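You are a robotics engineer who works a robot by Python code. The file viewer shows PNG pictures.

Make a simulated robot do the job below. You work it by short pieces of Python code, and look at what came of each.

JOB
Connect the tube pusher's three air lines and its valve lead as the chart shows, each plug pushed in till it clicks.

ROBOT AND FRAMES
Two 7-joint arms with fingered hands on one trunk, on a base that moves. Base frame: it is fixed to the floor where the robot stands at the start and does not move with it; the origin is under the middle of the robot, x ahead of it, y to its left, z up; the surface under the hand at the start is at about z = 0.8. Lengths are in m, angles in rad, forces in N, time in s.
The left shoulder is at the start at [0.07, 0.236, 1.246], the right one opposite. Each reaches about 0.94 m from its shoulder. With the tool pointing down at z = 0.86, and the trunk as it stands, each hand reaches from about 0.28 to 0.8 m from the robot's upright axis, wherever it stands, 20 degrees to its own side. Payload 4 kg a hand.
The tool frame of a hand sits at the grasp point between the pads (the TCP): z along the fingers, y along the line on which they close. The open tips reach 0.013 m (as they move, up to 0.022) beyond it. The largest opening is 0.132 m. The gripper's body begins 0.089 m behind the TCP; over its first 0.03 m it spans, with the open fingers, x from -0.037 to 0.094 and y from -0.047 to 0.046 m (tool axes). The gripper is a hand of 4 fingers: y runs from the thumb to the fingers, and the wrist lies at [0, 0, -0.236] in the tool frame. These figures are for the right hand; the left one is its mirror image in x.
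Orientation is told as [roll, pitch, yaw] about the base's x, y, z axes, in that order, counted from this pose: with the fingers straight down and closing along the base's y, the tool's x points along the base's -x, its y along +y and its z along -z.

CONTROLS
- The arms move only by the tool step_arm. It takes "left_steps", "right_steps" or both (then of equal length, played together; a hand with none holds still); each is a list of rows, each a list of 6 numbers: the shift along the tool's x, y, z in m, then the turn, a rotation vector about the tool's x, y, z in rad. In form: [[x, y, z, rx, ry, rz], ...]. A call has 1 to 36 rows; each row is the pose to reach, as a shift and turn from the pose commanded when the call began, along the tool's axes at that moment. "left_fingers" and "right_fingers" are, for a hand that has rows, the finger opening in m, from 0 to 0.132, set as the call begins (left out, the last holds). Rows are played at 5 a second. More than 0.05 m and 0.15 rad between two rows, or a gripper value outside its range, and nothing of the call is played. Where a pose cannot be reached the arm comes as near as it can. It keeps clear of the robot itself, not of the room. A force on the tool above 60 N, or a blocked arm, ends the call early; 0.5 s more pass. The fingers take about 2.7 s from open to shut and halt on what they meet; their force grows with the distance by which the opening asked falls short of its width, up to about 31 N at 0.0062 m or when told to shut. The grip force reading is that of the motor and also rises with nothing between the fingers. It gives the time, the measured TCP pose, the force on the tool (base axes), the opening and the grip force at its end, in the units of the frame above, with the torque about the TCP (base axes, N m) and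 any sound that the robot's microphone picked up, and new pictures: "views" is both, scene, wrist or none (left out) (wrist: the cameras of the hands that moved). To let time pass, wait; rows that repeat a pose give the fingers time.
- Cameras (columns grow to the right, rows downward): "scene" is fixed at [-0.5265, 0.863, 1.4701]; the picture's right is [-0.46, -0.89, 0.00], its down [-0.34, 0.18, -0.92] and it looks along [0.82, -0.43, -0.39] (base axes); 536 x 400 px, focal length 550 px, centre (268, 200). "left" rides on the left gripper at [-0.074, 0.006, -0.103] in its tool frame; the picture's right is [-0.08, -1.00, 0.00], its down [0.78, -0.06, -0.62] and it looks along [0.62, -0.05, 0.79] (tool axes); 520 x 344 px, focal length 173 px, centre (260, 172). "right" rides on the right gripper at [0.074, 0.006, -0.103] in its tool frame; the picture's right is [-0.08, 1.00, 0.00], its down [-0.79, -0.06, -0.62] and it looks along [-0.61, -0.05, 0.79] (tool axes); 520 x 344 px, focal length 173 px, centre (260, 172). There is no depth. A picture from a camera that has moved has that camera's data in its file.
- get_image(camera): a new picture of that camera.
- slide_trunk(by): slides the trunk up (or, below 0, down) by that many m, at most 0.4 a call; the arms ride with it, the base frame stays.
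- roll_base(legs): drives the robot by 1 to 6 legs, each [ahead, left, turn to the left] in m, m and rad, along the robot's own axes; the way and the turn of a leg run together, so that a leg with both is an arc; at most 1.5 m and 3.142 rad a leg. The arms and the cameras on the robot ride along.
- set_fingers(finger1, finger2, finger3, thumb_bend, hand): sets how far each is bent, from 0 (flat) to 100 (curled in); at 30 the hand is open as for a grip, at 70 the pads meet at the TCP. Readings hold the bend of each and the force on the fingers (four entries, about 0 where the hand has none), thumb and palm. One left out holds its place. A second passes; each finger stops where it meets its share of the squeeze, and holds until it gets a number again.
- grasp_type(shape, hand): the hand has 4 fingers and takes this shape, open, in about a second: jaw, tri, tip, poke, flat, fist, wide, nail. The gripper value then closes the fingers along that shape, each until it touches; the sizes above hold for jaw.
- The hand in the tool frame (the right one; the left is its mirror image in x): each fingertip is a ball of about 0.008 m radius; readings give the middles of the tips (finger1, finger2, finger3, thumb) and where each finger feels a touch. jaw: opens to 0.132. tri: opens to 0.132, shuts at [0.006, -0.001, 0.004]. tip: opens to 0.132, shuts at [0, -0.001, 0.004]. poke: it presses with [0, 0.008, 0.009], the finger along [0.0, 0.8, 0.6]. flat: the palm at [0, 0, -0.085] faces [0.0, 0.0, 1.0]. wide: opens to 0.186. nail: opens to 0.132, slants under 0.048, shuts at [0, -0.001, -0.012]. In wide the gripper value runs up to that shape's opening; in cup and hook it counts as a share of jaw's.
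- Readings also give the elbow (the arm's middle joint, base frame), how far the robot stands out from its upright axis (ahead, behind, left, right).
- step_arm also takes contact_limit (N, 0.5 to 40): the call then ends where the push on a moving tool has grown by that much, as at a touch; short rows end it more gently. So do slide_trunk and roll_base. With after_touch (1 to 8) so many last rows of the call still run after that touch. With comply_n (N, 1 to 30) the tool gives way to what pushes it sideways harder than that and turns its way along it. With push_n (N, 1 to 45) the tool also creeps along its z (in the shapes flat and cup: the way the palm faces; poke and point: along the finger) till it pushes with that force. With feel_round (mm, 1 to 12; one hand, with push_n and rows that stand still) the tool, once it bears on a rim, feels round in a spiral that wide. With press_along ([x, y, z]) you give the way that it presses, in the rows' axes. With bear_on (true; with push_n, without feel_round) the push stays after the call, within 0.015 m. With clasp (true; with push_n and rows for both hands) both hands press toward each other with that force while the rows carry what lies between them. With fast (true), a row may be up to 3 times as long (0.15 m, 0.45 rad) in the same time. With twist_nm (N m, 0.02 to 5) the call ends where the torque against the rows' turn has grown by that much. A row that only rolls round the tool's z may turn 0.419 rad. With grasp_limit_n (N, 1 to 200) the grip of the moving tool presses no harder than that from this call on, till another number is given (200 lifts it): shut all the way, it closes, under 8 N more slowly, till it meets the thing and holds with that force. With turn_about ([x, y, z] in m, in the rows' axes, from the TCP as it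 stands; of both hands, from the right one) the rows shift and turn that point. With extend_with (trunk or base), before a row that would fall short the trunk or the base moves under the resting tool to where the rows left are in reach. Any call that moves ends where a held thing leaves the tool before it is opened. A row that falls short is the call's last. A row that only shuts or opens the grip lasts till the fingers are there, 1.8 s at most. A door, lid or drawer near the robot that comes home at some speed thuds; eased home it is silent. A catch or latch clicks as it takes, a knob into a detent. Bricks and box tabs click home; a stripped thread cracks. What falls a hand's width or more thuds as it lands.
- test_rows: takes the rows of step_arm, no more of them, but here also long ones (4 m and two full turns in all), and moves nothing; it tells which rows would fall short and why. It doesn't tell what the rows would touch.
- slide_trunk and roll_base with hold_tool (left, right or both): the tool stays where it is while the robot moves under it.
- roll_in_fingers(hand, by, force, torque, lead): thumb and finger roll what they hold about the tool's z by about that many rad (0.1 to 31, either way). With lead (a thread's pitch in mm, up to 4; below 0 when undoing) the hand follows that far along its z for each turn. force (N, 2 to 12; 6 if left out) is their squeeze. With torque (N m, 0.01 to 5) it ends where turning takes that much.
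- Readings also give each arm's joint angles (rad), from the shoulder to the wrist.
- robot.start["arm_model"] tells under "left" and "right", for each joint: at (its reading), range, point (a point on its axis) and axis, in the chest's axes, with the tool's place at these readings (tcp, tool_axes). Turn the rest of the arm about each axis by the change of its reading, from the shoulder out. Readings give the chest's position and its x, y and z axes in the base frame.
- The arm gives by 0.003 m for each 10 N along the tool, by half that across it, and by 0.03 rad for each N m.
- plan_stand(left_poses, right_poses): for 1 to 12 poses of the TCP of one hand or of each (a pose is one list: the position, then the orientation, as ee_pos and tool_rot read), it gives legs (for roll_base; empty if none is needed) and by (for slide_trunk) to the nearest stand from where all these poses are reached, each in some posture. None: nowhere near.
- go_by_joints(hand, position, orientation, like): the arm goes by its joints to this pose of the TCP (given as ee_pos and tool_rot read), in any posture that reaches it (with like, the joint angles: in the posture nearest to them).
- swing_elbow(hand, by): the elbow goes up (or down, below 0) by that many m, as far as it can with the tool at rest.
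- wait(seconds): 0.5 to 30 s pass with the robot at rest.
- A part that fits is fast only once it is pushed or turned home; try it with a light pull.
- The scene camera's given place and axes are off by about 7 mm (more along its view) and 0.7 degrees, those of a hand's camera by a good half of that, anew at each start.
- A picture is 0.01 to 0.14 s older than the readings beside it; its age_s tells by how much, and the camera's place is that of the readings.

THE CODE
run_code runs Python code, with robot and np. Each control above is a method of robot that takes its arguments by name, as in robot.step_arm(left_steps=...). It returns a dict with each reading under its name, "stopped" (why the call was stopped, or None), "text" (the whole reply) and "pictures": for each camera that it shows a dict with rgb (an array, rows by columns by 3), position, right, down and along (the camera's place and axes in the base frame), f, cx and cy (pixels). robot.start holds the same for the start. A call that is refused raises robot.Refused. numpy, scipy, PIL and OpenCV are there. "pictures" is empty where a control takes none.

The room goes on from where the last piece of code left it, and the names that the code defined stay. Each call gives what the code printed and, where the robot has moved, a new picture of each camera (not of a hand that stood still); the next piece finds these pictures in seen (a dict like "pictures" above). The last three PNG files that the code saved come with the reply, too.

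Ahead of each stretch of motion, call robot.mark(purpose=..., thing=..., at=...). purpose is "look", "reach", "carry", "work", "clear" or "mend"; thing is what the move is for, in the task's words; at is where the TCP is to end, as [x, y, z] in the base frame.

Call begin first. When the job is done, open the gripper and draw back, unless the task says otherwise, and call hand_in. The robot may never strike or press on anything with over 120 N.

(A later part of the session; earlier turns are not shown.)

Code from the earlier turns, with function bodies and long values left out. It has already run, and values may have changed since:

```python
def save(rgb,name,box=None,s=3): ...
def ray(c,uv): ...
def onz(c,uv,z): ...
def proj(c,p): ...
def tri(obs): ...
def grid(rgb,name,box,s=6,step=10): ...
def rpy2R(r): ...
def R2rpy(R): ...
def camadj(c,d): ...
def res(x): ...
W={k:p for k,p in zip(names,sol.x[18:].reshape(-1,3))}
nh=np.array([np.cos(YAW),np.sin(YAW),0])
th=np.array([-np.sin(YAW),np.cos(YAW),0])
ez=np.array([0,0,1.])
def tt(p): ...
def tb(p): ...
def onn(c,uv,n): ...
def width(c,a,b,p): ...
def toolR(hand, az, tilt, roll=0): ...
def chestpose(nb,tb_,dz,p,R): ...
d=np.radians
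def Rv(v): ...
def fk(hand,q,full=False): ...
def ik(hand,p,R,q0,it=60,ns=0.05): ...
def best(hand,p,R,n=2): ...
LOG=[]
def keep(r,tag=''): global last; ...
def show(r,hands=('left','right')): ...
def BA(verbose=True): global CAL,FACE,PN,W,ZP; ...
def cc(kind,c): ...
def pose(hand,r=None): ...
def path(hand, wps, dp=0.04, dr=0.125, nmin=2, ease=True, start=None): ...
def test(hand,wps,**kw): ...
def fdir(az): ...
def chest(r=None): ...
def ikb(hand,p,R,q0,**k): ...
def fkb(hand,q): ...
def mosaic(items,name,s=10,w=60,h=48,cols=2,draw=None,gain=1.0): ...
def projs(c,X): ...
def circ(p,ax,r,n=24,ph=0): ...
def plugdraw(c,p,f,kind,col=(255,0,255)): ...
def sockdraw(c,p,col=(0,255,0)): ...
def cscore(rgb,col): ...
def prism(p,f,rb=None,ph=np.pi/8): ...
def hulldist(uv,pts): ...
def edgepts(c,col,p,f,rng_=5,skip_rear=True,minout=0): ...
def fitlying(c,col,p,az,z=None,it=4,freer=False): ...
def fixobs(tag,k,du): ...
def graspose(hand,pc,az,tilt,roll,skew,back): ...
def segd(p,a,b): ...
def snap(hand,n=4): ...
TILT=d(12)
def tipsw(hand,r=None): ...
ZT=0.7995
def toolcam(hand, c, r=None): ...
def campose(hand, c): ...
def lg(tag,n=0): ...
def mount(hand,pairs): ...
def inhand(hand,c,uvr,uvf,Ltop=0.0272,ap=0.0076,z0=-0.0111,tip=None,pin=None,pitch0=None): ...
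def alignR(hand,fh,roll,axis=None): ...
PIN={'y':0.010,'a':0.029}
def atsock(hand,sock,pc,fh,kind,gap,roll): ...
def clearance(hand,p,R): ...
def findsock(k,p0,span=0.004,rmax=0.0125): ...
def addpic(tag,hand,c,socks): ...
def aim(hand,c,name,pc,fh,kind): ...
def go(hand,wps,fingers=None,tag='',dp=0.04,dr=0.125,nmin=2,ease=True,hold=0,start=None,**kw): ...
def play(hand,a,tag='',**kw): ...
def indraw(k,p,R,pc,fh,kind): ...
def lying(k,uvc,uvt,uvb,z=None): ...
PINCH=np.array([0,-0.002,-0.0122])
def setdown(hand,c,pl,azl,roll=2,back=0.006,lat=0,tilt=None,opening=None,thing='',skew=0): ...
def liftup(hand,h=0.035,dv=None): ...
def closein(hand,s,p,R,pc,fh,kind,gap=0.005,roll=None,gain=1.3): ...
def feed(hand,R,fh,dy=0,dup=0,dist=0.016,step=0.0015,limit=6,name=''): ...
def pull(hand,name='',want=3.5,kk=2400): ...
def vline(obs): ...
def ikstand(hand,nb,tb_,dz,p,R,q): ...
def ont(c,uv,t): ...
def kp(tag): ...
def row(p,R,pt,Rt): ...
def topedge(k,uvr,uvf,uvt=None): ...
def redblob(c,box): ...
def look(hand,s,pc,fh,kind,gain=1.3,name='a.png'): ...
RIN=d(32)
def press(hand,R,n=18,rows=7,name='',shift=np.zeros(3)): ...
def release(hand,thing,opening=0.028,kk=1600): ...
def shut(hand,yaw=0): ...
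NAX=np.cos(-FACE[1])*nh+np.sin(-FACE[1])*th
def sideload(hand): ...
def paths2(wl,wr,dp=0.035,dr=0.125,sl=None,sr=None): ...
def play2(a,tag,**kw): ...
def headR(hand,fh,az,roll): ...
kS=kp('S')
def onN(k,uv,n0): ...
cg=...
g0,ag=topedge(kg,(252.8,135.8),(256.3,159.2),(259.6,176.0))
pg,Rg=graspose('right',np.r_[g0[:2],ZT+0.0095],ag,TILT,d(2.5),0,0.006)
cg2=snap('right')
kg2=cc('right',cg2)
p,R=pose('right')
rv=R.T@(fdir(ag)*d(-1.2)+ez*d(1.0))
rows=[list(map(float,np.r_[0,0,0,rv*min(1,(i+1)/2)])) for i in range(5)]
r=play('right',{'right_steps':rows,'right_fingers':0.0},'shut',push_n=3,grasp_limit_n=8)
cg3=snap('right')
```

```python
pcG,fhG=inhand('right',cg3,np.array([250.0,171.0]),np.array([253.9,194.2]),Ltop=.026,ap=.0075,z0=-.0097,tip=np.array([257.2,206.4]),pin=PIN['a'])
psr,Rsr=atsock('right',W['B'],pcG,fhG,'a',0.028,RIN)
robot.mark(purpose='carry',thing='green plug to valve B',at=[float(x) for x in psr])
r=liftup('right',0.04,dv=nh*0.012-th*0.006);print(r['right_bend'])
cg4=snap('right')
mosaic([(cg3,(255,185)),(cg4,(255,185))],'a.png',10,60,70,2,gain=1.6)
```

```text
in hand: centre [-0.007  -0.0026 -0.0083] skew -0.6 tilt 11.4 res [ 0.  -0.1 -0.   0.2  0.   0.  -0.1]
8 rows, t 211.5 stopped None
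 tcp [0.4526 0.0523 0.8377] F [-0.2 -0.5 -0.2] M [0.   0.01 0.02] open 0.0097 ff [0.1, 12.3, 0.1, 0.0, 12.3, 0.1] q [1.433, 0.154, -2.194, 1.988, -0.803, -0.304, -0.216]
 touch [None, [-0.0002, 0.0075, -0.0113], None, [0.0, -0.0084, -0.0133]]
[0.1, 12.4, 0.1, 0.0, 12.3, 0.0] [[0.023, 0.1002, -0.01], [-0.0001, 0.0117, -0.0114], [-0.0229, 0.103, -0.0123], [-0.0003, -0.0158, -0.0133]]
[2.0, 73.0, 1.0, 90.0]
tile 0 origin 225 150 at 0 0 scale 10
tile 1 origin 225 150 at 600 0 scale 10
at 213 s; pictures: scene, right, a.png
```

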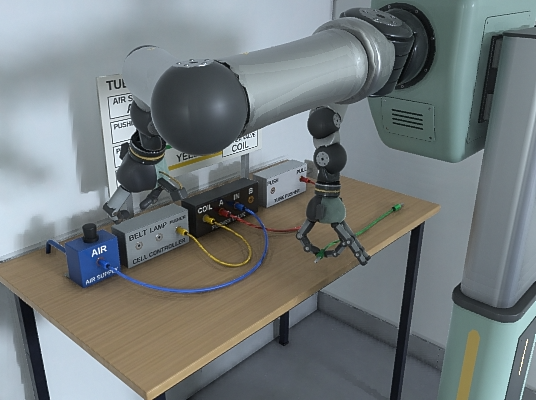

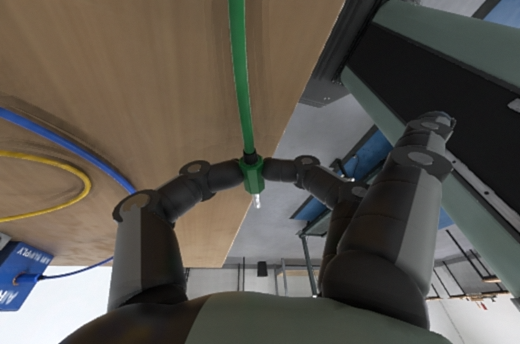

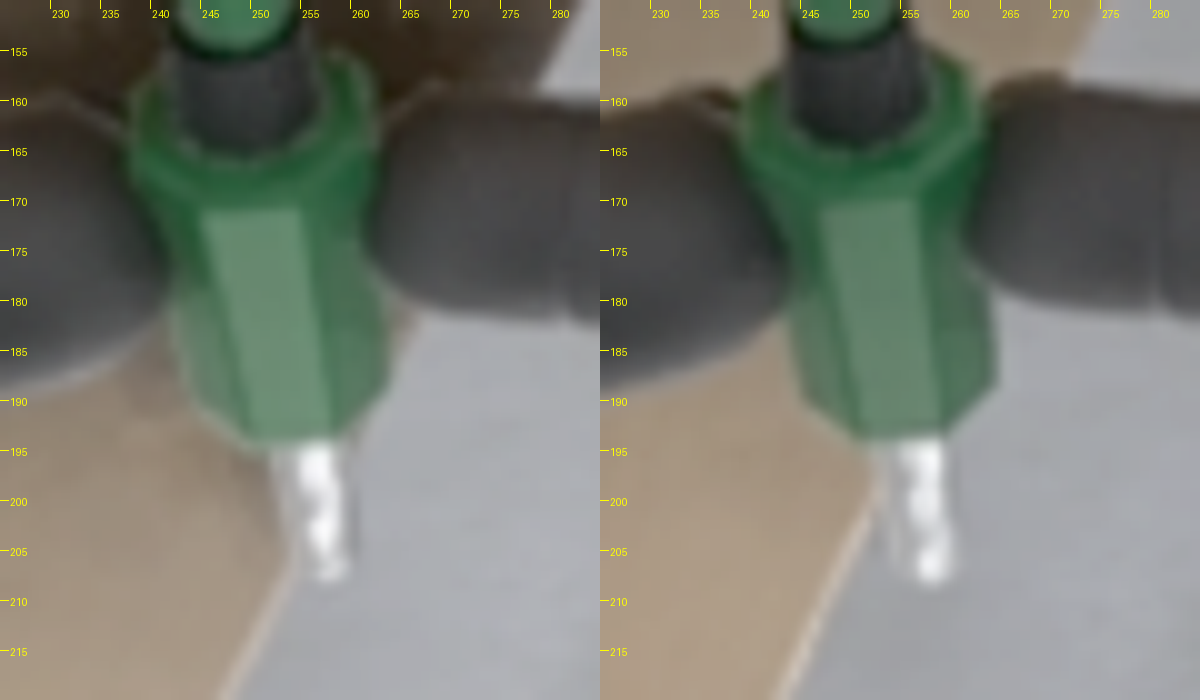

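```python
pcG,fhG=inhand('right',cg4,np.array([251.8,170.0]),np.array([254.6,193.7]),Ltop=.026,ap=.0075,z0=-.0097,tip=np.array([257.2,206.7]),pin=PIN['a'])
psr,Rsr=atsock('right',W['B'],pcG,fhG,'a',0.028,RIN)
wr=[(tb([0.555,0.035,0.88]),headR('right',fhG,d(62),d(10))),(tb([0.65,-0.035,0.88]),headR('right',fhG,d(15),d(28))),(psr,Rsr)]
rows=path('right',wr,dp=0.028);tr_=robot.test_rows(right_steps=rows)['text'];print(len(rows),tr_)
if tr_.startswith('every row'):
    r=go('right',wr,dp=0.028,hold=1,tag='to B');print(r['right_bend'])
    cg5=snap('right',8)
    mosaic([(cg5,(256,198),indraw(cc('right',cg5),*campose('right',cg5),pcG,fhG,'a'))],'a.png',13,70,80,1,gain=1.9)
```

```text
in hand: centre [-0.0064 -0.0017 -0.0084] skew -1.8 tilt 10.7 res [-0.1 -0.3  0.2  0.6  0.2 -0.1 -0.4]
19 every row is in reach
right fingertips at the last pose, as now bent (base frame): [[0.64, 0.257, 0.899], [0.69, 0.192, 0.857], [0.683, 0.269, 0.911], [0.699, 0.17, 0.845]]
20 rows, t 216.8 stopped None
 tcp [ 0.7168 -0.0569  0.8433] F [-1.2 -0.4  0.5] M [ 0.01 -0.03  0.  ] open 0.1052 ff [0.0, 11.9, 0.0, 0.0, 12.2, 0.1] q [1.216, 0.705, -1.85, 1.58, -0.515, -0.026, 0.773]
 touch [None, [0.0, 0.0072, -0.0106], None, [-0.0001, -0.0082, -0.0132]]
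[0.0, 73.0, 1.0, 90.0]
tile 0 origin 221 158 at 0 0 scale 13
at 217 s; pictures: scene, right, a.png
```

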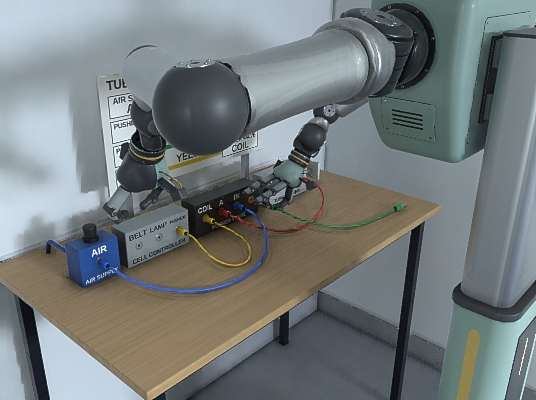

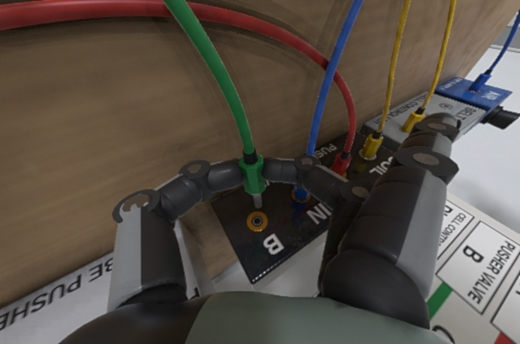

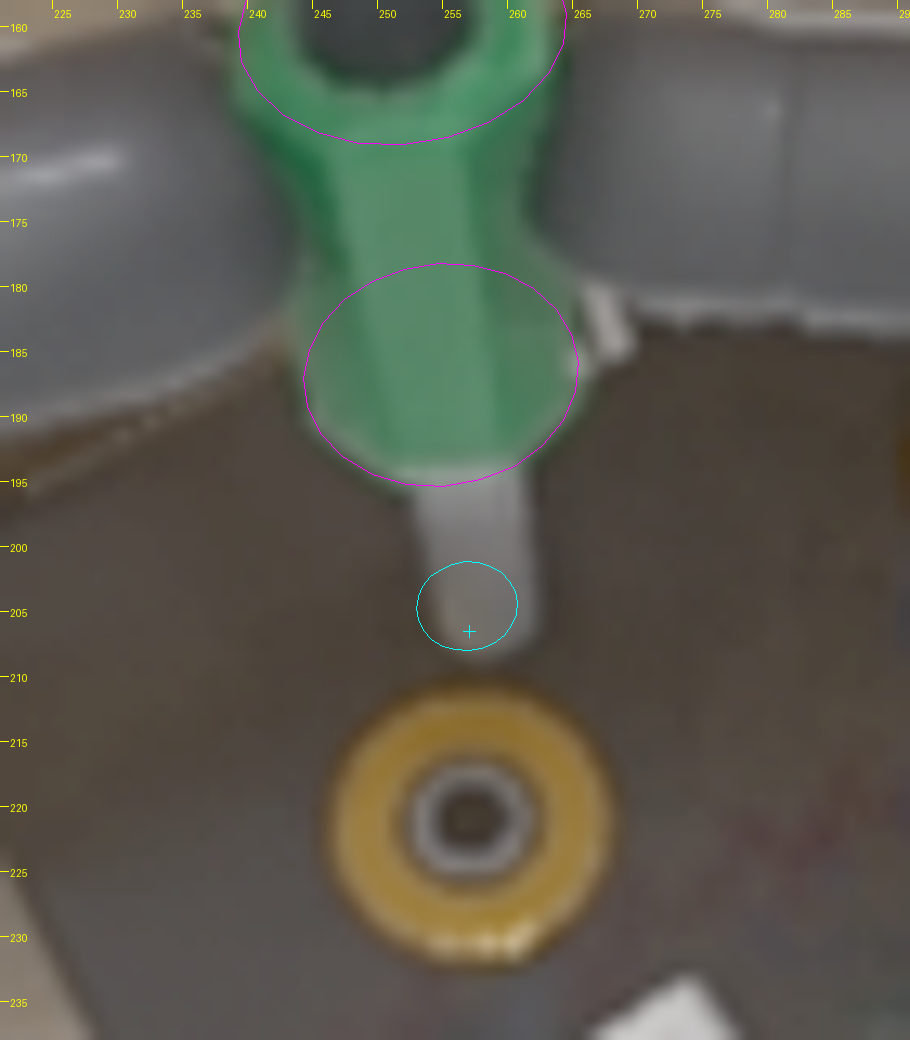

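```python
pcG,fhG=inhand('right',cg5,np.array([251.3,169.7]),np.array([255.4,193.5]),Ltop=.026,ap=.0075,z0=-.0097,tip=np.array([258.6,206.8]),pin=PIN['a'])
sB,p,R=aim('right',cg5,'B',pcG,fhG,'a');print(tt(sB),tt(W['B']))
cg6,kg6,p,R=closein('right',sB,p,R,pcG,fhG,'a',gap=.004,gain=1.8)
```

```text
in hand: centre [-0.0062 -0.0016 -0.0084] skew -0.1 tilt 10.4 res [ 0.1 -0.3 -0.3  0.8  0.2  0.2 -0.5]
socket - tip (along, left, up) mm [29.6 -2.2 -1.7] axis error deg [1.4 1.5] q 0.29
[ 0.794  -0.0647  0.85  ] [ 0.7941 -0.0646  0.8494]
6 rows, t 218.2 stopped None
 tcp [ 0.7435 -0.059   0.8406] F [0.5 0.7 0.1] M [0.06 0.03 0.  ] open 0.1054 ff [0.0, 12.3, 0.0, 0.1, 12.4, 0.0] q [1.234, 0.649, -1.854, 1.461, -0.536, 0.056, 0.799]
 touch [None, [0.0001, 0.0061, -0.0114], None, [-0.0001, -0.008, -0.0131]]
socket - tip [1.6 0.1 2.8] px sock [260.5923 209.7233] tip [258.6832 206.6071] axis at face [258.8208 207.4969]
tile 0 origin 218 150 at 0 0 scale 13
at 218 s; pictures: scene, right, a.png
```

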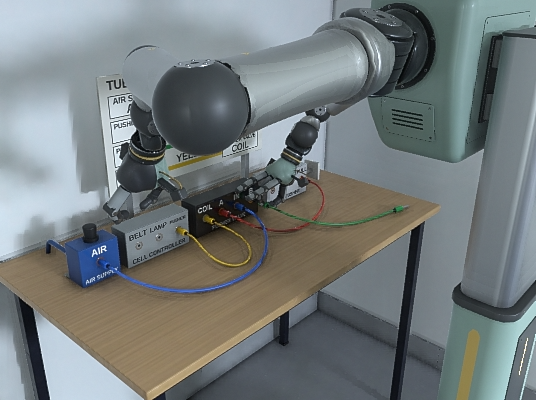

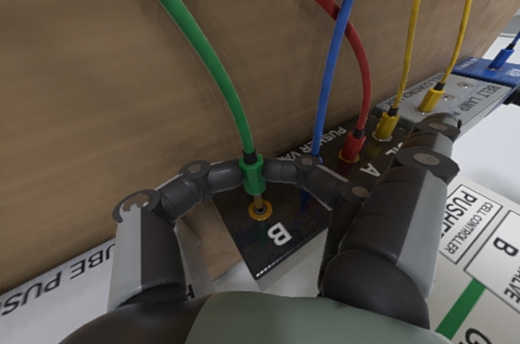

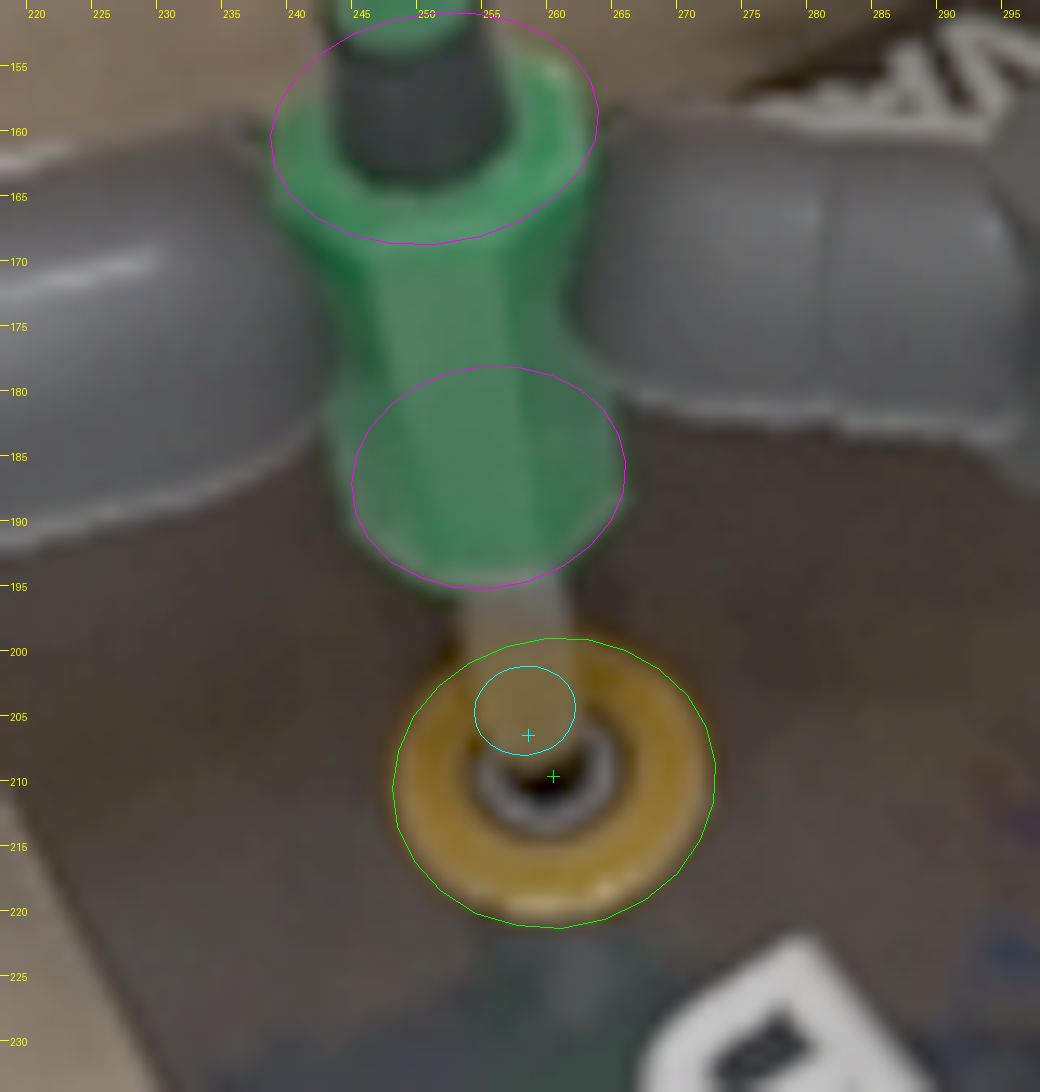

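```python
robot.mark(purpose='work',thing='green plug into valve B',at=[float(x) for x in p+NAX*0.034])
r=feed('right',R,fhG,0.0010,0.0011,dist=.036,step=.0018,name='B')
cg7,kg7,p,R=look('right',sB,pcG,fhG,'a',1.8,'a.png')
```

```text
21 rows, t 221.6 stopped stopped in row 14 (right hand): the force on the tool changed by as much as was asked; the commanded pose now lies on the row's line, as far along as the tool got
 tcp [ 0.7607 -0.059   0.8417] F [ 0.5  0.8 -1. ] M [0.   0.01 0.01] open 0.1056 ff [0.0, 12.3, 0.0, 0.1, 12.4, 0.0] q [1.236, 0.62, -1.84, 1.395, -0.548, 0.091, 0.791]
 touch [None, [0.0001, 0.0071, -0.011], None, [-0.0002, -0.0078, -0.0127]]
  > stopped in row 14 (right hand): the force on the tool changed by as much as was asked; the commanded pose now lies on the row's line, as far along as the tool got
socket - tip [-15.6  -0.    1.1] px sock [257.7723 197.8679] tip [258.6832 206.6071] axis at face [257.1814 196.8977]
tile 0 origin 218 150 at 0 0 scale 13
at 222 s; pictures: scene, right, a.png
```

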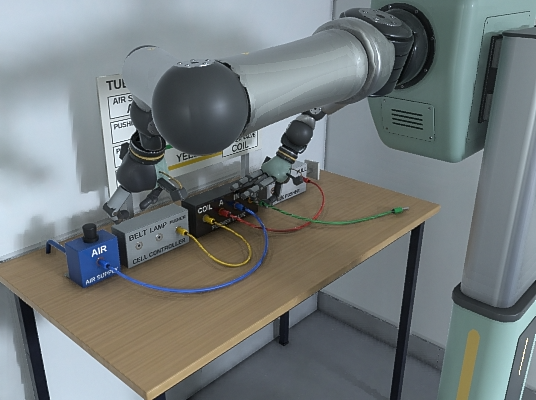

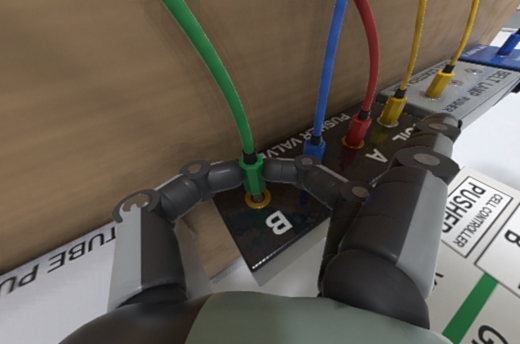

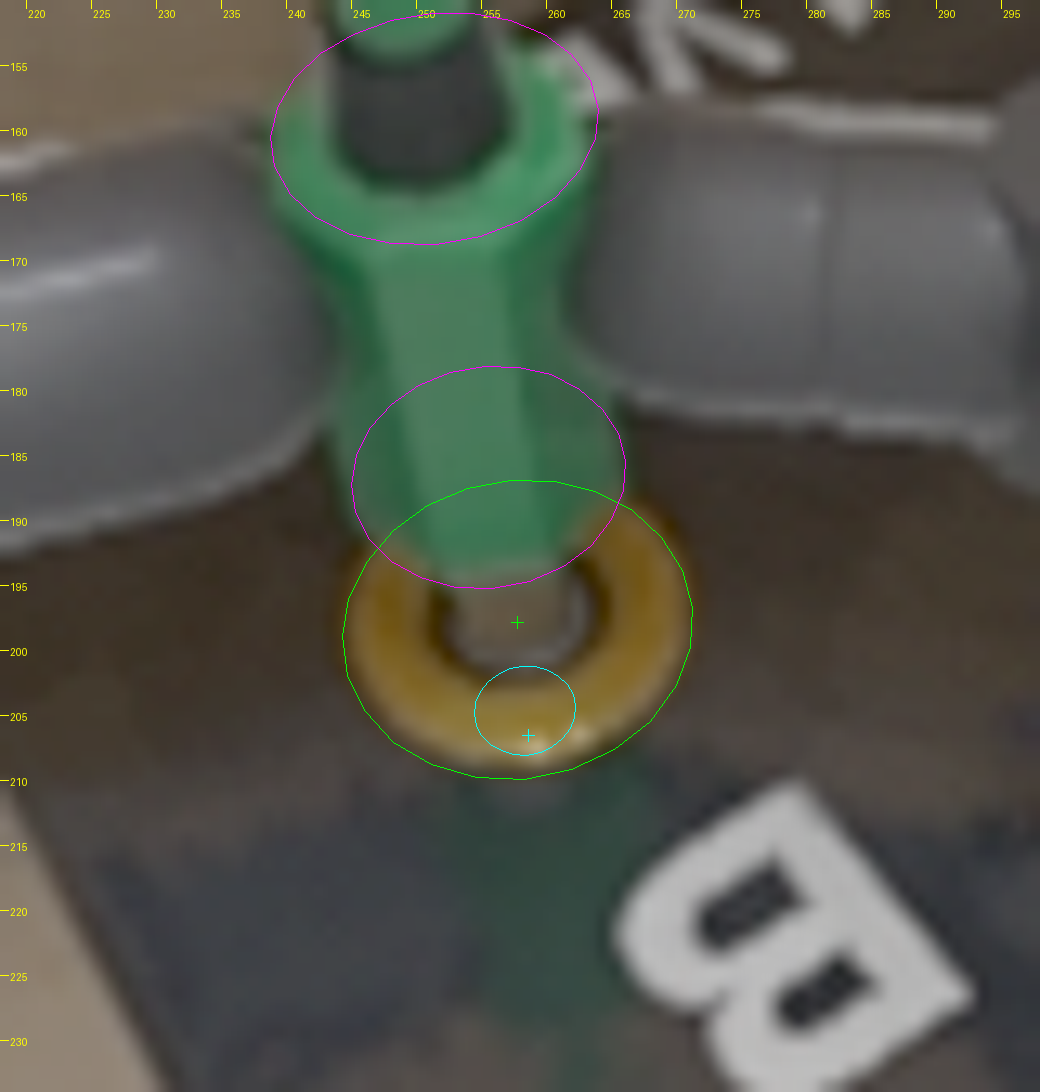

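```python
r=press('right',R,n=21,rows=9,name='B',shift=R.T@(ez*0.0003))
cg8,kg8,p,R=look('right',sB,pcG,fhG,'a',1.8,'a.png')
```

```text
9 rows, t 223.6 stopped None
 tcp [ 0.7793 -0.0573  0.841 ] F [-17.3  -0.3   0.7] M [-0.03 -0.14 -0.12] open 0.1051 ff [0.1, 13.4, 0.0, 0.0, 13.0, 0.0] q [1.239, 0.565, -1.834, 1.285, -0.571, 0.154, 0.77]
 meanF [-11.4   0.8   0.2]
 touch [None, [0.0006, 0.0072, -0.0118], None, [-0.0004, -0.0085, -0.0123]]
  > heard: snap
socket - tip [-34.1  -1.8   1.8] px sock [253.9262 185.5687] tip [258.6832 206.6071] axis at face [255.045  183.0851]
tile 0 origin 218 150 at 0 0 scale 13
at 224 s; pictures: scene, right, a.png
```

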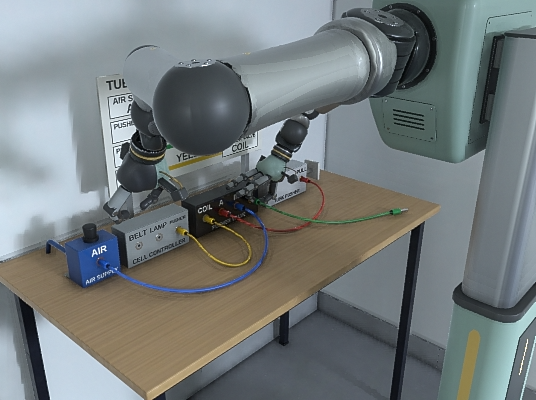

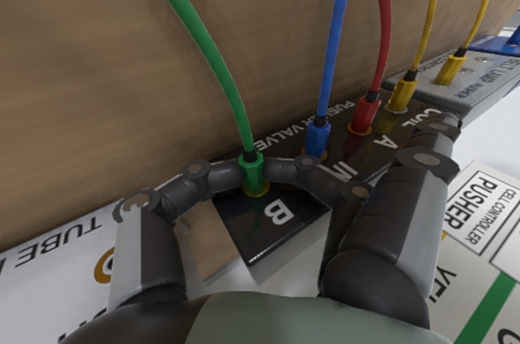

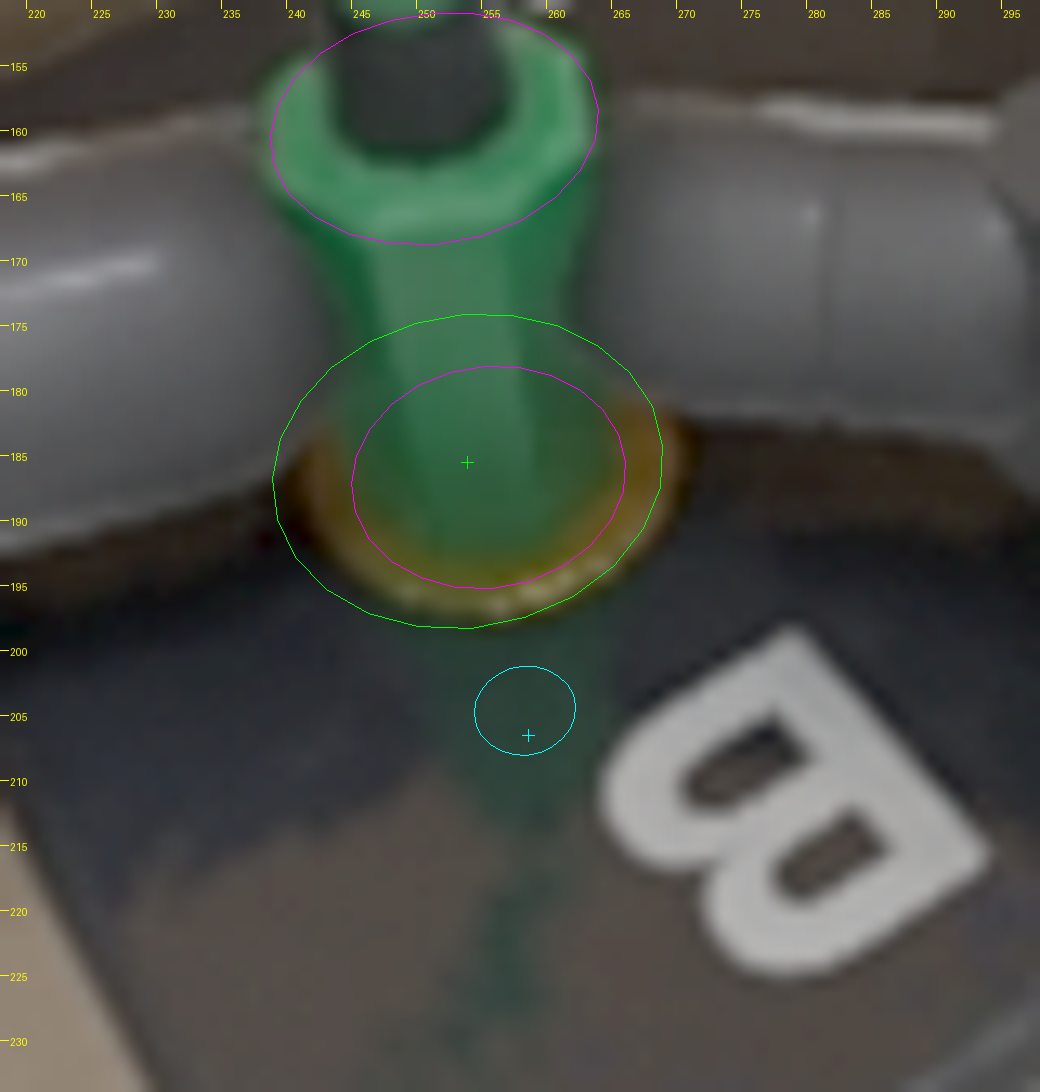

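```python
r=pull('right','B',want=3.5,kk=1700)
cg9=snap('right');mosaic([(cg8,(254,185)),(cg9,(254,185))],'b.png',9,60,60,2,gain=1.8)
if np.array(r['right_wrist_force'])@NAX>1.5 and (p-pose('right')[0])@NAX<0.004:
    r=release('right','green plug in valve B')
S3=snap('scene');kS3=dict(kS,rgb=S3['rgb'])
mosaic([(kS3,(390,213))],'a.png',16,60,36,1,gain=1.2)
```

```text
5 rows, t 224.7 stopped None
 tcp [ 0.7778 -0.0584  0.8432] F [ 2.1  3.  -1.8] M [-0.01  0.03  0.  ] open 0.1052 ff [0.0, 11.9, 0.0, 0.0, 11.0, 0.0] q [1.236, 0.586, -1.827, 1.323, -0.564, 0.129, 0.773]
 touch [None, [-0.0002, 0.0077, -0.0101], None, [0.0001, -0.0075, -0.0134]]
 drew back 12.2 moved [-1.5 -1.   2.2]
tile 0 origin 224 155 at 0 0 scale 9
tile 1 origin 224 155 at 540 0 scale 9
3 rows, t 225.8 stopped None
 tcp [ 0.7775 -0.0607  0.843 ] F [-0.6 -0.4  0.7] M [-0.02 -0.02  0.02] open 0.0218 ff [0.1, 0.0, 0.0, 0.1, 0.0, 0.0] q [1.237, 0.586, -1.827, 1.318, -0.565, 0.131, 0.773]
 meanF [0.2 0.9 0.1]
tile 0 origin 360 195 at 0 0 scale 16
at 226 s; pictures: scene, right, b.png, a.png
```

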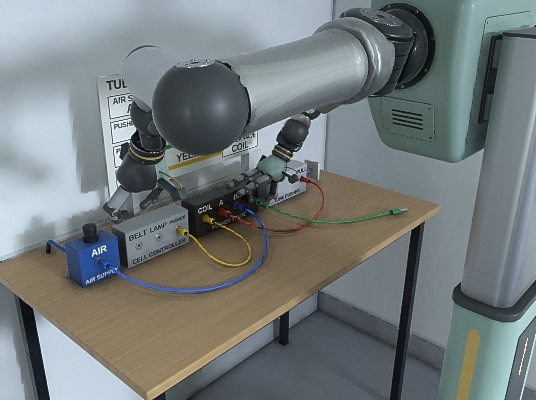

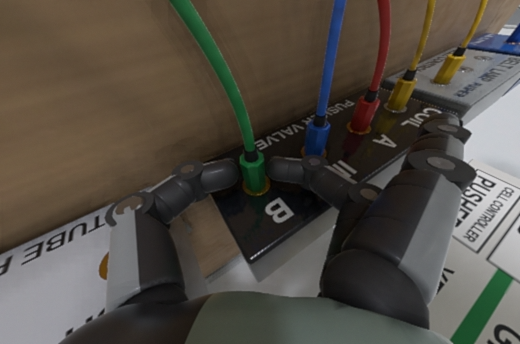

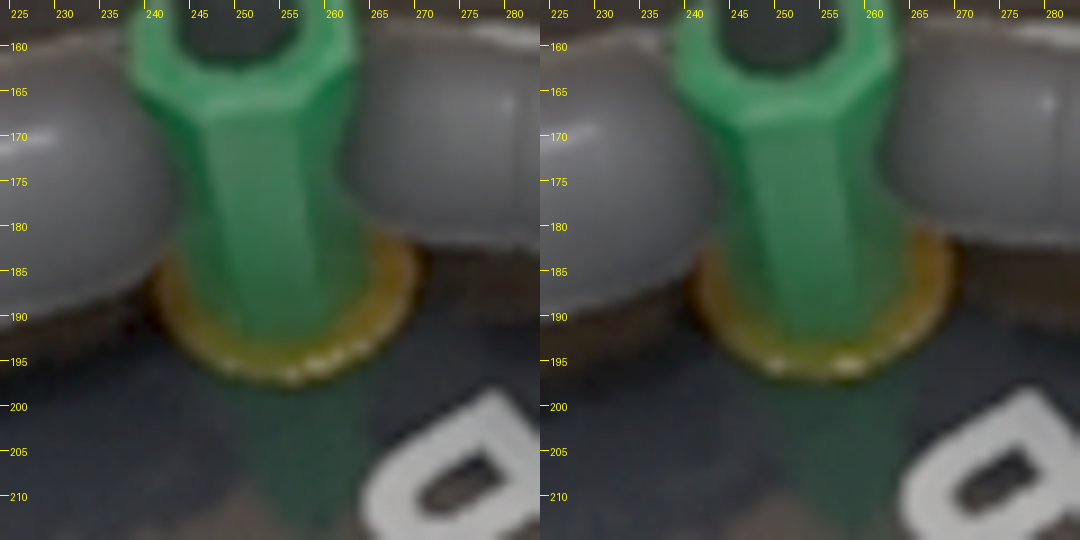

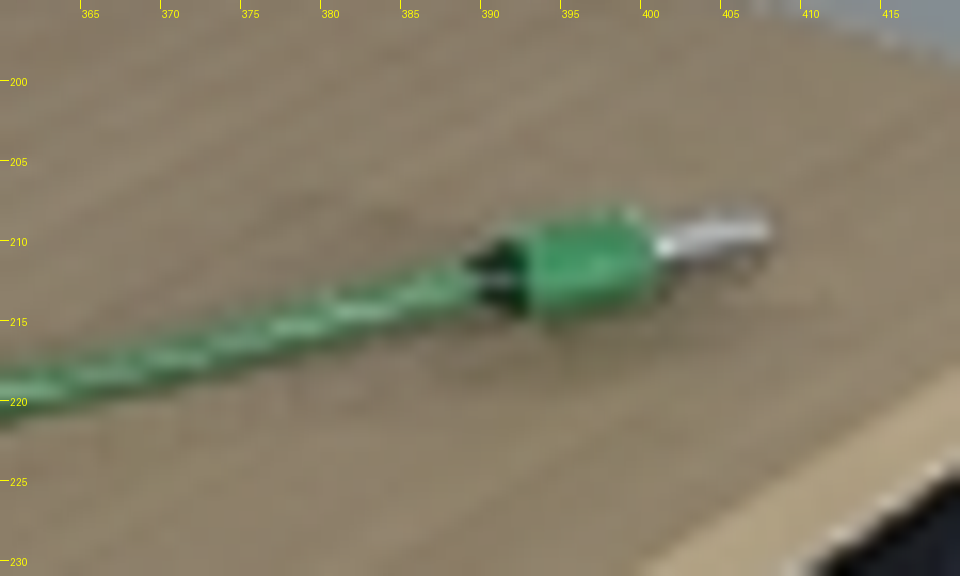

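```python
gR,agR=lying(kS,(396.8,211.2),(408,209.2),(389.0,212.4))
print('green',[tt(onz(kS,u,ZT+0.004)) for u in [(380,214.6),(360,219.6),(340,222.5),(320,222.5)]])
pgR,RgR=graspose('right',np.r_[gR[:2],ZT+0.0095],agR,TILT,d(2.5),0,0.006)
print([tt(pgR+RgR@np.array(v)) for v in last['right_fingertips']])
p,R=pose('right')
wr=[(p+R@np.array([0,0,-0.055])-NAX*0.02,R),(tb([0.62,-0.22,0.92]),toolR('right',d(-50),TILT,d(15))),(pgR+ez*0.08+nh*0.015+th*0.02,toolR('right',agR+d(12),TILT,d(2.5))),(pgR+ez*0.037,RgR)]
rows=path('right',wr+[(pgR,RgR)],dp=0.035);print(len(rows));print(robot.test_rows(right_steps=rows)['text'])
print(robot.wait.__doc__)
```

```text
plug [ 0.4902 -0.3668  0.807 ] az -116.5 len 0.0663
green [array([ 0.5176, -0.3186,  0.8035]), array([ 0.5415, -0.2492,  0.8035]), array([ 0.5722, -0.194 ,  0.8035]), array([ 0.6135, -0.1553,  0.8035])]
[array([ 0.5971, -0.3879,  0.8092]), array([ 0.5117, -0.3714,  0.8092]), array([ 0.5766, -0.4281,  0.8184]), array([ 0.475 , -0.3528,  0.8087])]
22
every row is in reach
right fingertips at the last pose, as now bent (base frame): [[0.693, -0.161, 0.809], [0.607, -0.174, 0.808], [0.687, -0.206, 0.818], [0.565, -0.169, 0.808]]
None
at 226 s; pictures: scene
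```

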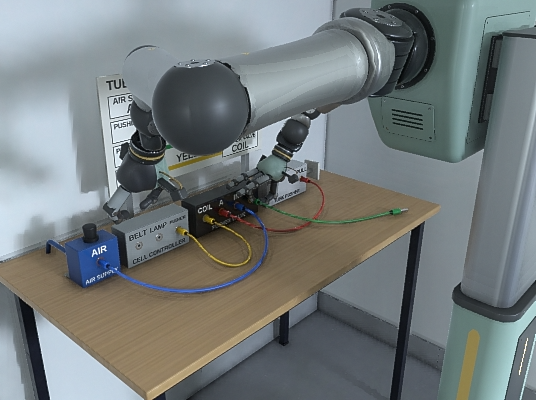

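```python
robot.mark(purpose='reach',thing='green air line, plug for tube pusher PUSH',at=[float(x) for x in pgR])
r=go('right',wr,dp=0.035,hold=1,tag='pre green 2')
ch=snap('right');kh=cc('right',ch)
mosaic([(ch,(255,150),plugdraw(kh,gR,fdir(agR),'a'))],'a.png',12,90,80,1,gain=1.4)
```

```text
22 rows, t 231.4 stopped None
 tcp [ 0.4946 -0.365   0.8331] F [ 0.3  0.5 -0.3] M [ 0.04 -0.01  0.  ] open 0.0282 ff [0.0, 0.0, 0.0, 0.1, 0.1, 0.0] q [1.175, 1.159, -1.864, 2.005, -1.222, -0.513, 2.871]
tile 0 origin 210 110 at 0 0 scale 12
at 231 s; pictures: scene, right, a.png
```

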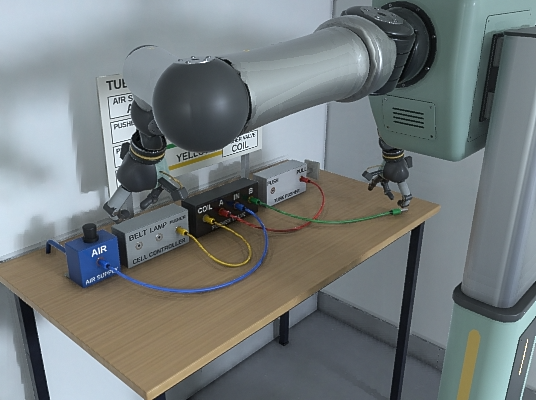

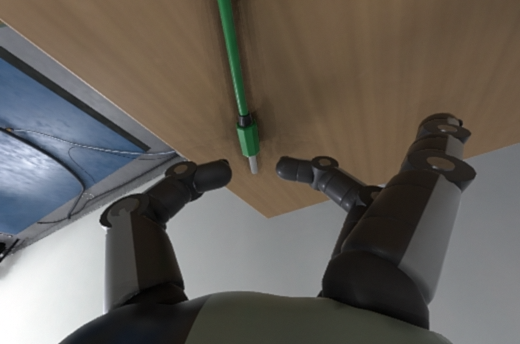

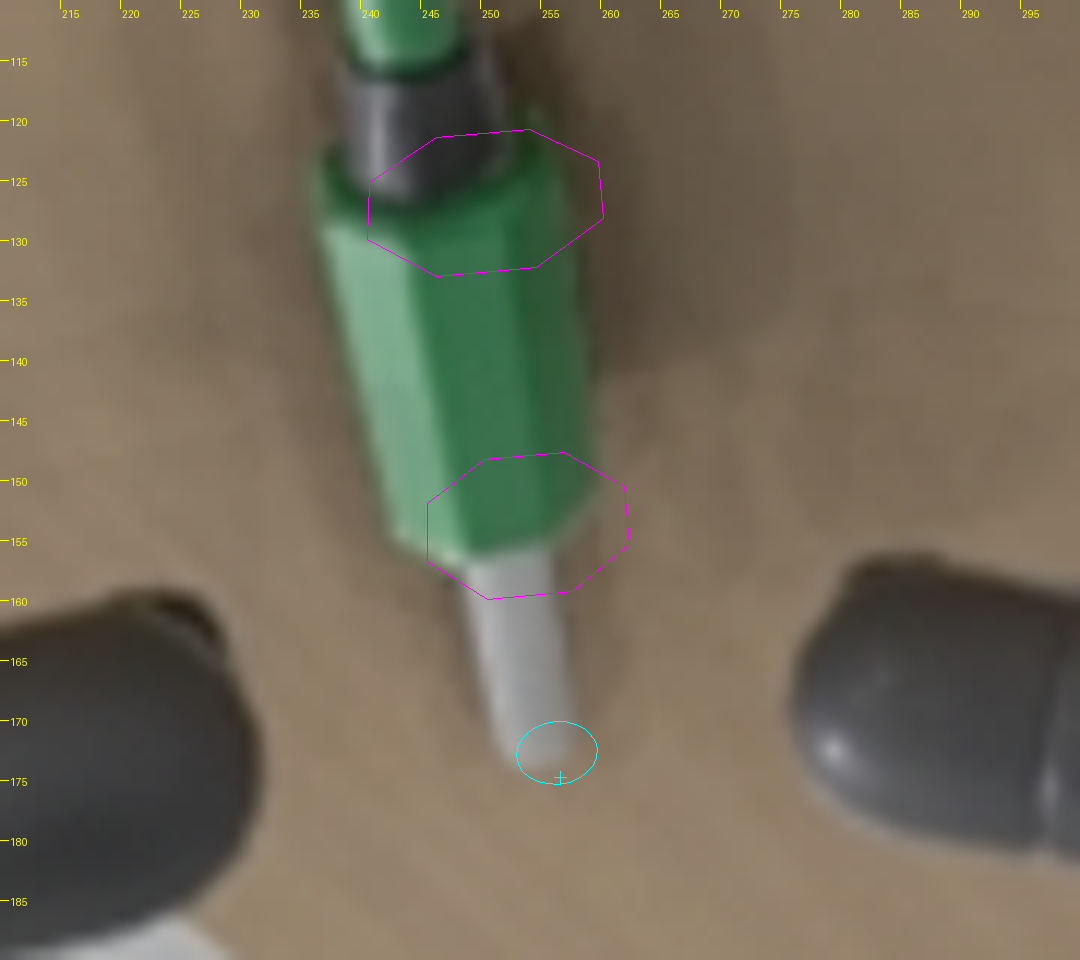

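```python
h0,ah=topedge(kh,(247.2,130.2),(251.9,155.7),(254.8,173.0))
r=setdown('right',ch,h0,ah,roll=2.5,lat=0,back=0.0055)
ch2=snap('right');kh2=cc('right',ch2)
mosaic([(ch2,(255,180),plugdraw(kh2,h0,fdir(ah),'a'))],'a.png',11,100,80,1,gain=1.5)
```

```text
plug [ 0.4903 -0.3626  0.807 ] az -114.9 top len 0.026
 by tip: az -116.3 len 0.0449
5 rows, t 232.8 stopped None
 tcp [ 0.4946 -0.3591  0.8006] F [-0.5  0.3 -1.1] M [-0.02  0.04  0.04] open 0.0282 ff [0.0, 0.0, 0.0, 0.1, 0.0, 0.0] q [1.107, 1.101, -1.876, 1.923, -1.138, -0.546, 2.82]
4 rows, t 233.8 stopped None
 tcp [ 0.4949 -0.3599  0.7981] F [-0.8 -0.5  4.8] M [0.05 0.03 0.03] open 0.0288 ff [0.1, 0.0, 0.0, 0.0, 3.3, 0.1] q [1.101, 1.1, -1.876, 1.915, -1.131, -0.545, 2.812]
 meanF [-0.2  0.1  1.3]
 touch [None, None, None, [0.0057, -0.023, -0.0037]]
[array([ 0.5985, -0.3806,  0.81  ]), array([ 0.515 , -0.367 ,  0.8099]), array([ 0.5788, -0.4212,  0.8196]), array([ 0.4742, -0.348 ,  0.81  ])]
tile 0 origin 205 140 at 0 0 scale 11
at 234 s; pictures: scene, right, a.png
```

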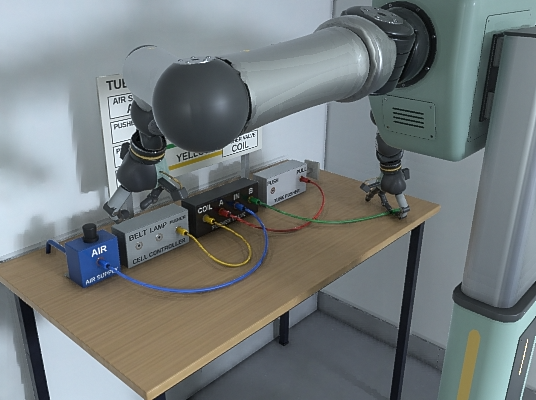

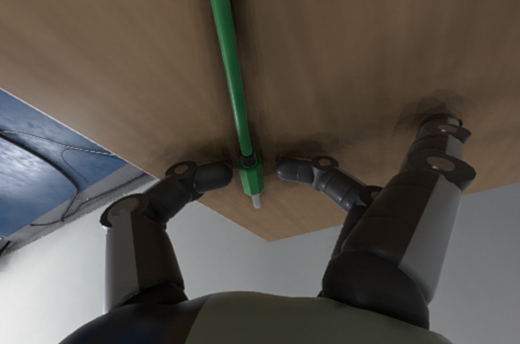

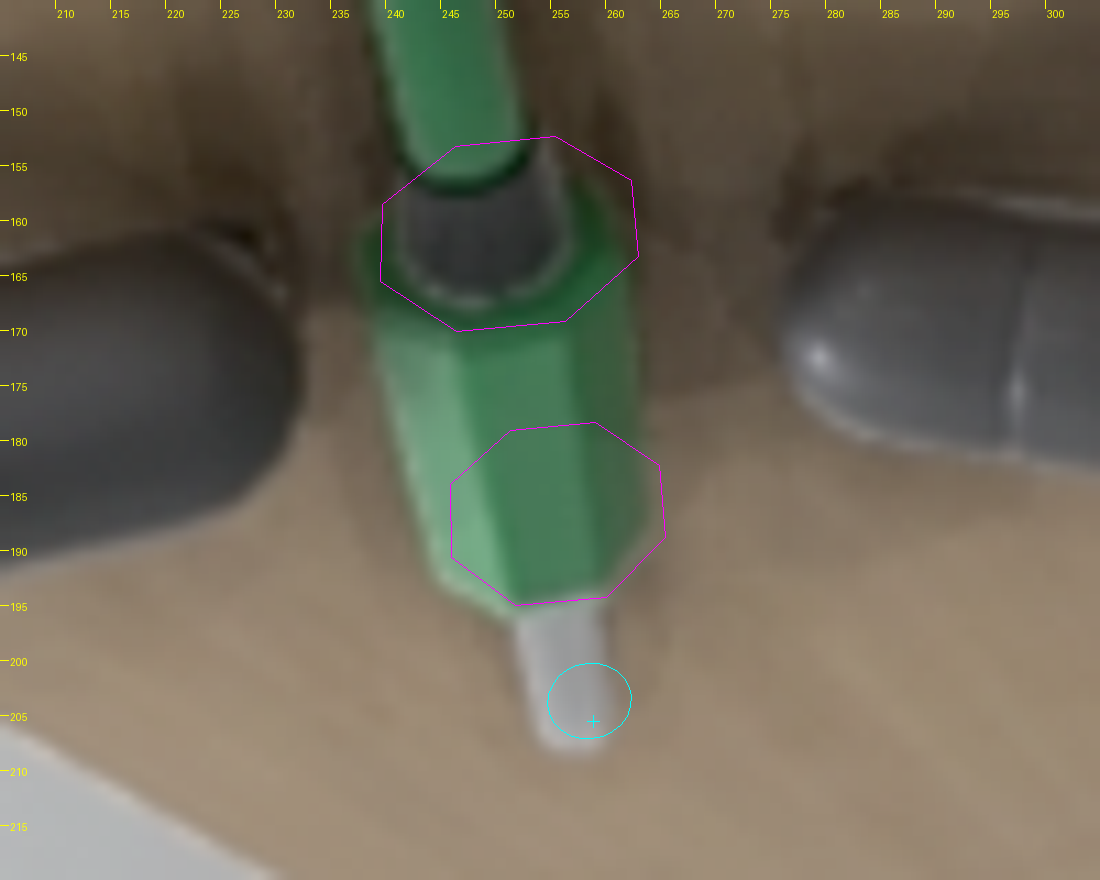

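```python
p,R=pose('right');sh=R.T@(-np.cross(ez,fdir(ah))*0.0012+fdir(ah)*0.0005)
rows=[list(map(float,np.r_[sh*min(1,(i+1)/2),0,0,0])) for i in range(5)]
r=play('right',{'right_steps':rows,'right_fingers':0.0},'shut',push_n=3,grasp_limit_n=8)
print([tt(t) for t in tipsw('right')[[1,3]]],r['right_fingertips'])
ch3=snap('right')
mosaic([(ch2,(255,180)),(ch3,(255,180))],'a.png',9,70,70,2,gain=1.7)
```

```text
5 rows, t 236.6 stopped None
 tcp [ 0.4959 -0.3596  0.7998] F [ 2.4 -1.6  6. ] M [-0.13 -0.52 -0.07] open 0.0105 ff [4.5, 6.2, 1.2, 0.0, 6.3, 0.0] q [1.101, 1.107, -1.876, 1.93, -1.124, -0.569, 2.82]
 meanF [ 2.  -0.6  5.1]
 touch [[0.0241, 0.0943, 0.0011], [-0.0004, 0.006, -0.0122], [-0.022, 0.0804, 0.0089], [-0.0008, -0.0091, -0.0118]]
[array([ 0.5064, -0.3618,  0.8111]), array([ 0.4811, -0.3492,  0.811 ])] [[0.023, 0.0942, -0.0045], [0.0003, 0.0111, -0.0109], [-0.0229, 0.0806, 0.003], [0.0005, -0.0171, -0.0127]]
tile 0 origin 220 145 at 0 0 scale 9
tile 1 origin 220 145 at 630 0 scale 9
at 237 s; pictures: scene, right, a.png
```

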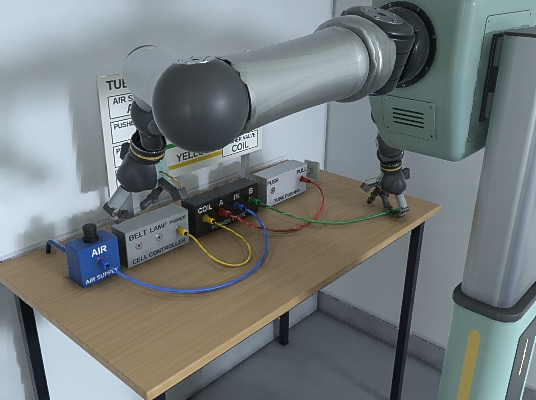

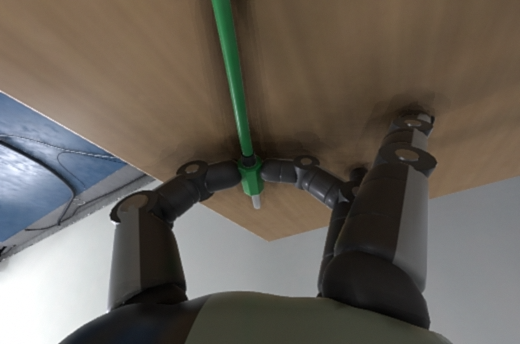

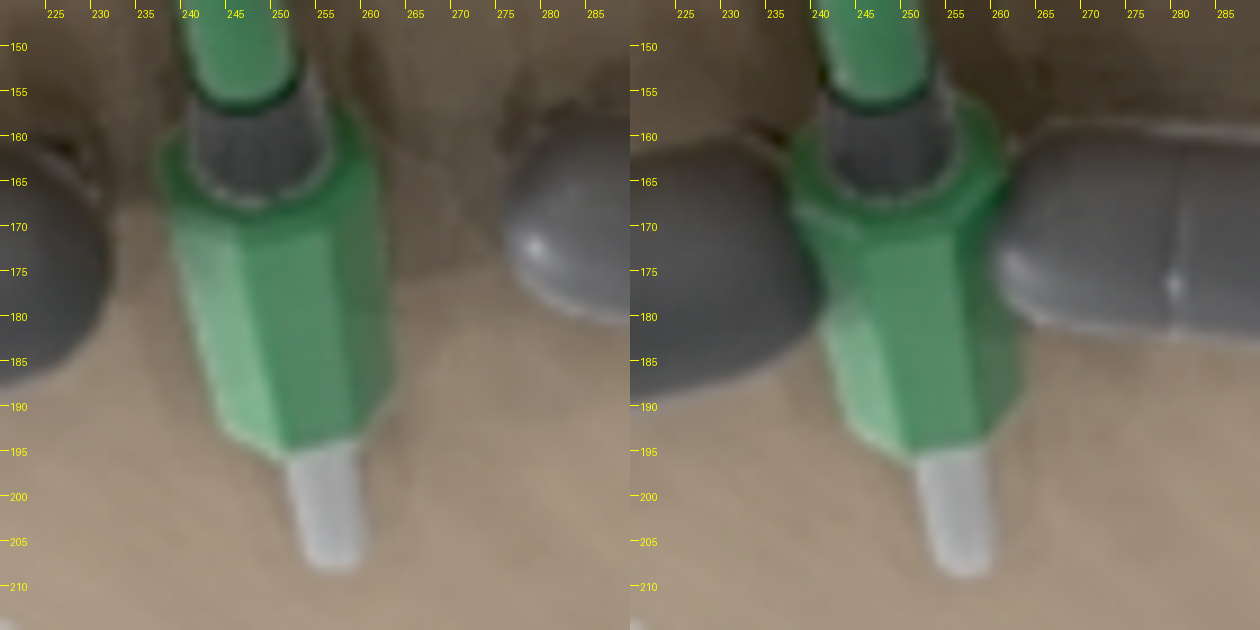

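```python
pcH,fhH=inhand('right',ch3,np.array([250.3,171.6]),np.array([254.2,194.8]),Ltop=.026,ap=.0075,z0=-.0092,tip=np.array([257.2,207.2]),pin=PIN['a'])
psr,Rsr=atsock('right',W['PUSH'],pcH,fhH,'a',0.028,RIN)
robot.mark(purpose='carry',thing='green plug to tube pusher PUSH',at=[float(x) for x in psr])
r=liftup('right',0.04,dv=nh*0.006+th*0.005);print(r['right_bend'])
ch4=snap('right')
mosaic([(ch3,(255,185)),(ch4,(255,185))],'a.png',10,60,70,2,gain=1.6)
```

```text
in hand: centre [-0.0081 -0.0025 -0.0076] skew -0.7 tilt 10.8 res [ 0.2 -0.1 -0.4  0.2  0.   0.3 -0.1]
8 rows, t 238.3 stopped None
 tcp [ 0.4991 -0.3544  0.8379] F [ 0.9 -0.2 -0.6] M [-0.05  0.01 -0.01] open 0.0082 ff [0.0, 13.8, 0.1, 0.0, 13.8, 0.1] q [1.164, 1.134, -1.831, 2.009, -1.258, -0.517, 2.894]
 touch [None, [0.0004, 0.0063, -0.011], None, [0.0001, -0.009, -0.012]]
[0.1, 13.8, 0.0, 0.0, 13.8, 0.1] [[0.0227, 0.0985, -0.0089], [0.0003, 0.0111, -0.0109], [-0.0225, 0.103, -0.0126], [0.0004, -0.0158, -0.0134]]
[4.0, 73.0, 0.0, 56.0]
tile 0 origin 225 150 at 0 0 scale 10
tile 1 origin 225 150 at 600 0 scale 10
at 239 s; pictures: scene, right, a.png
```

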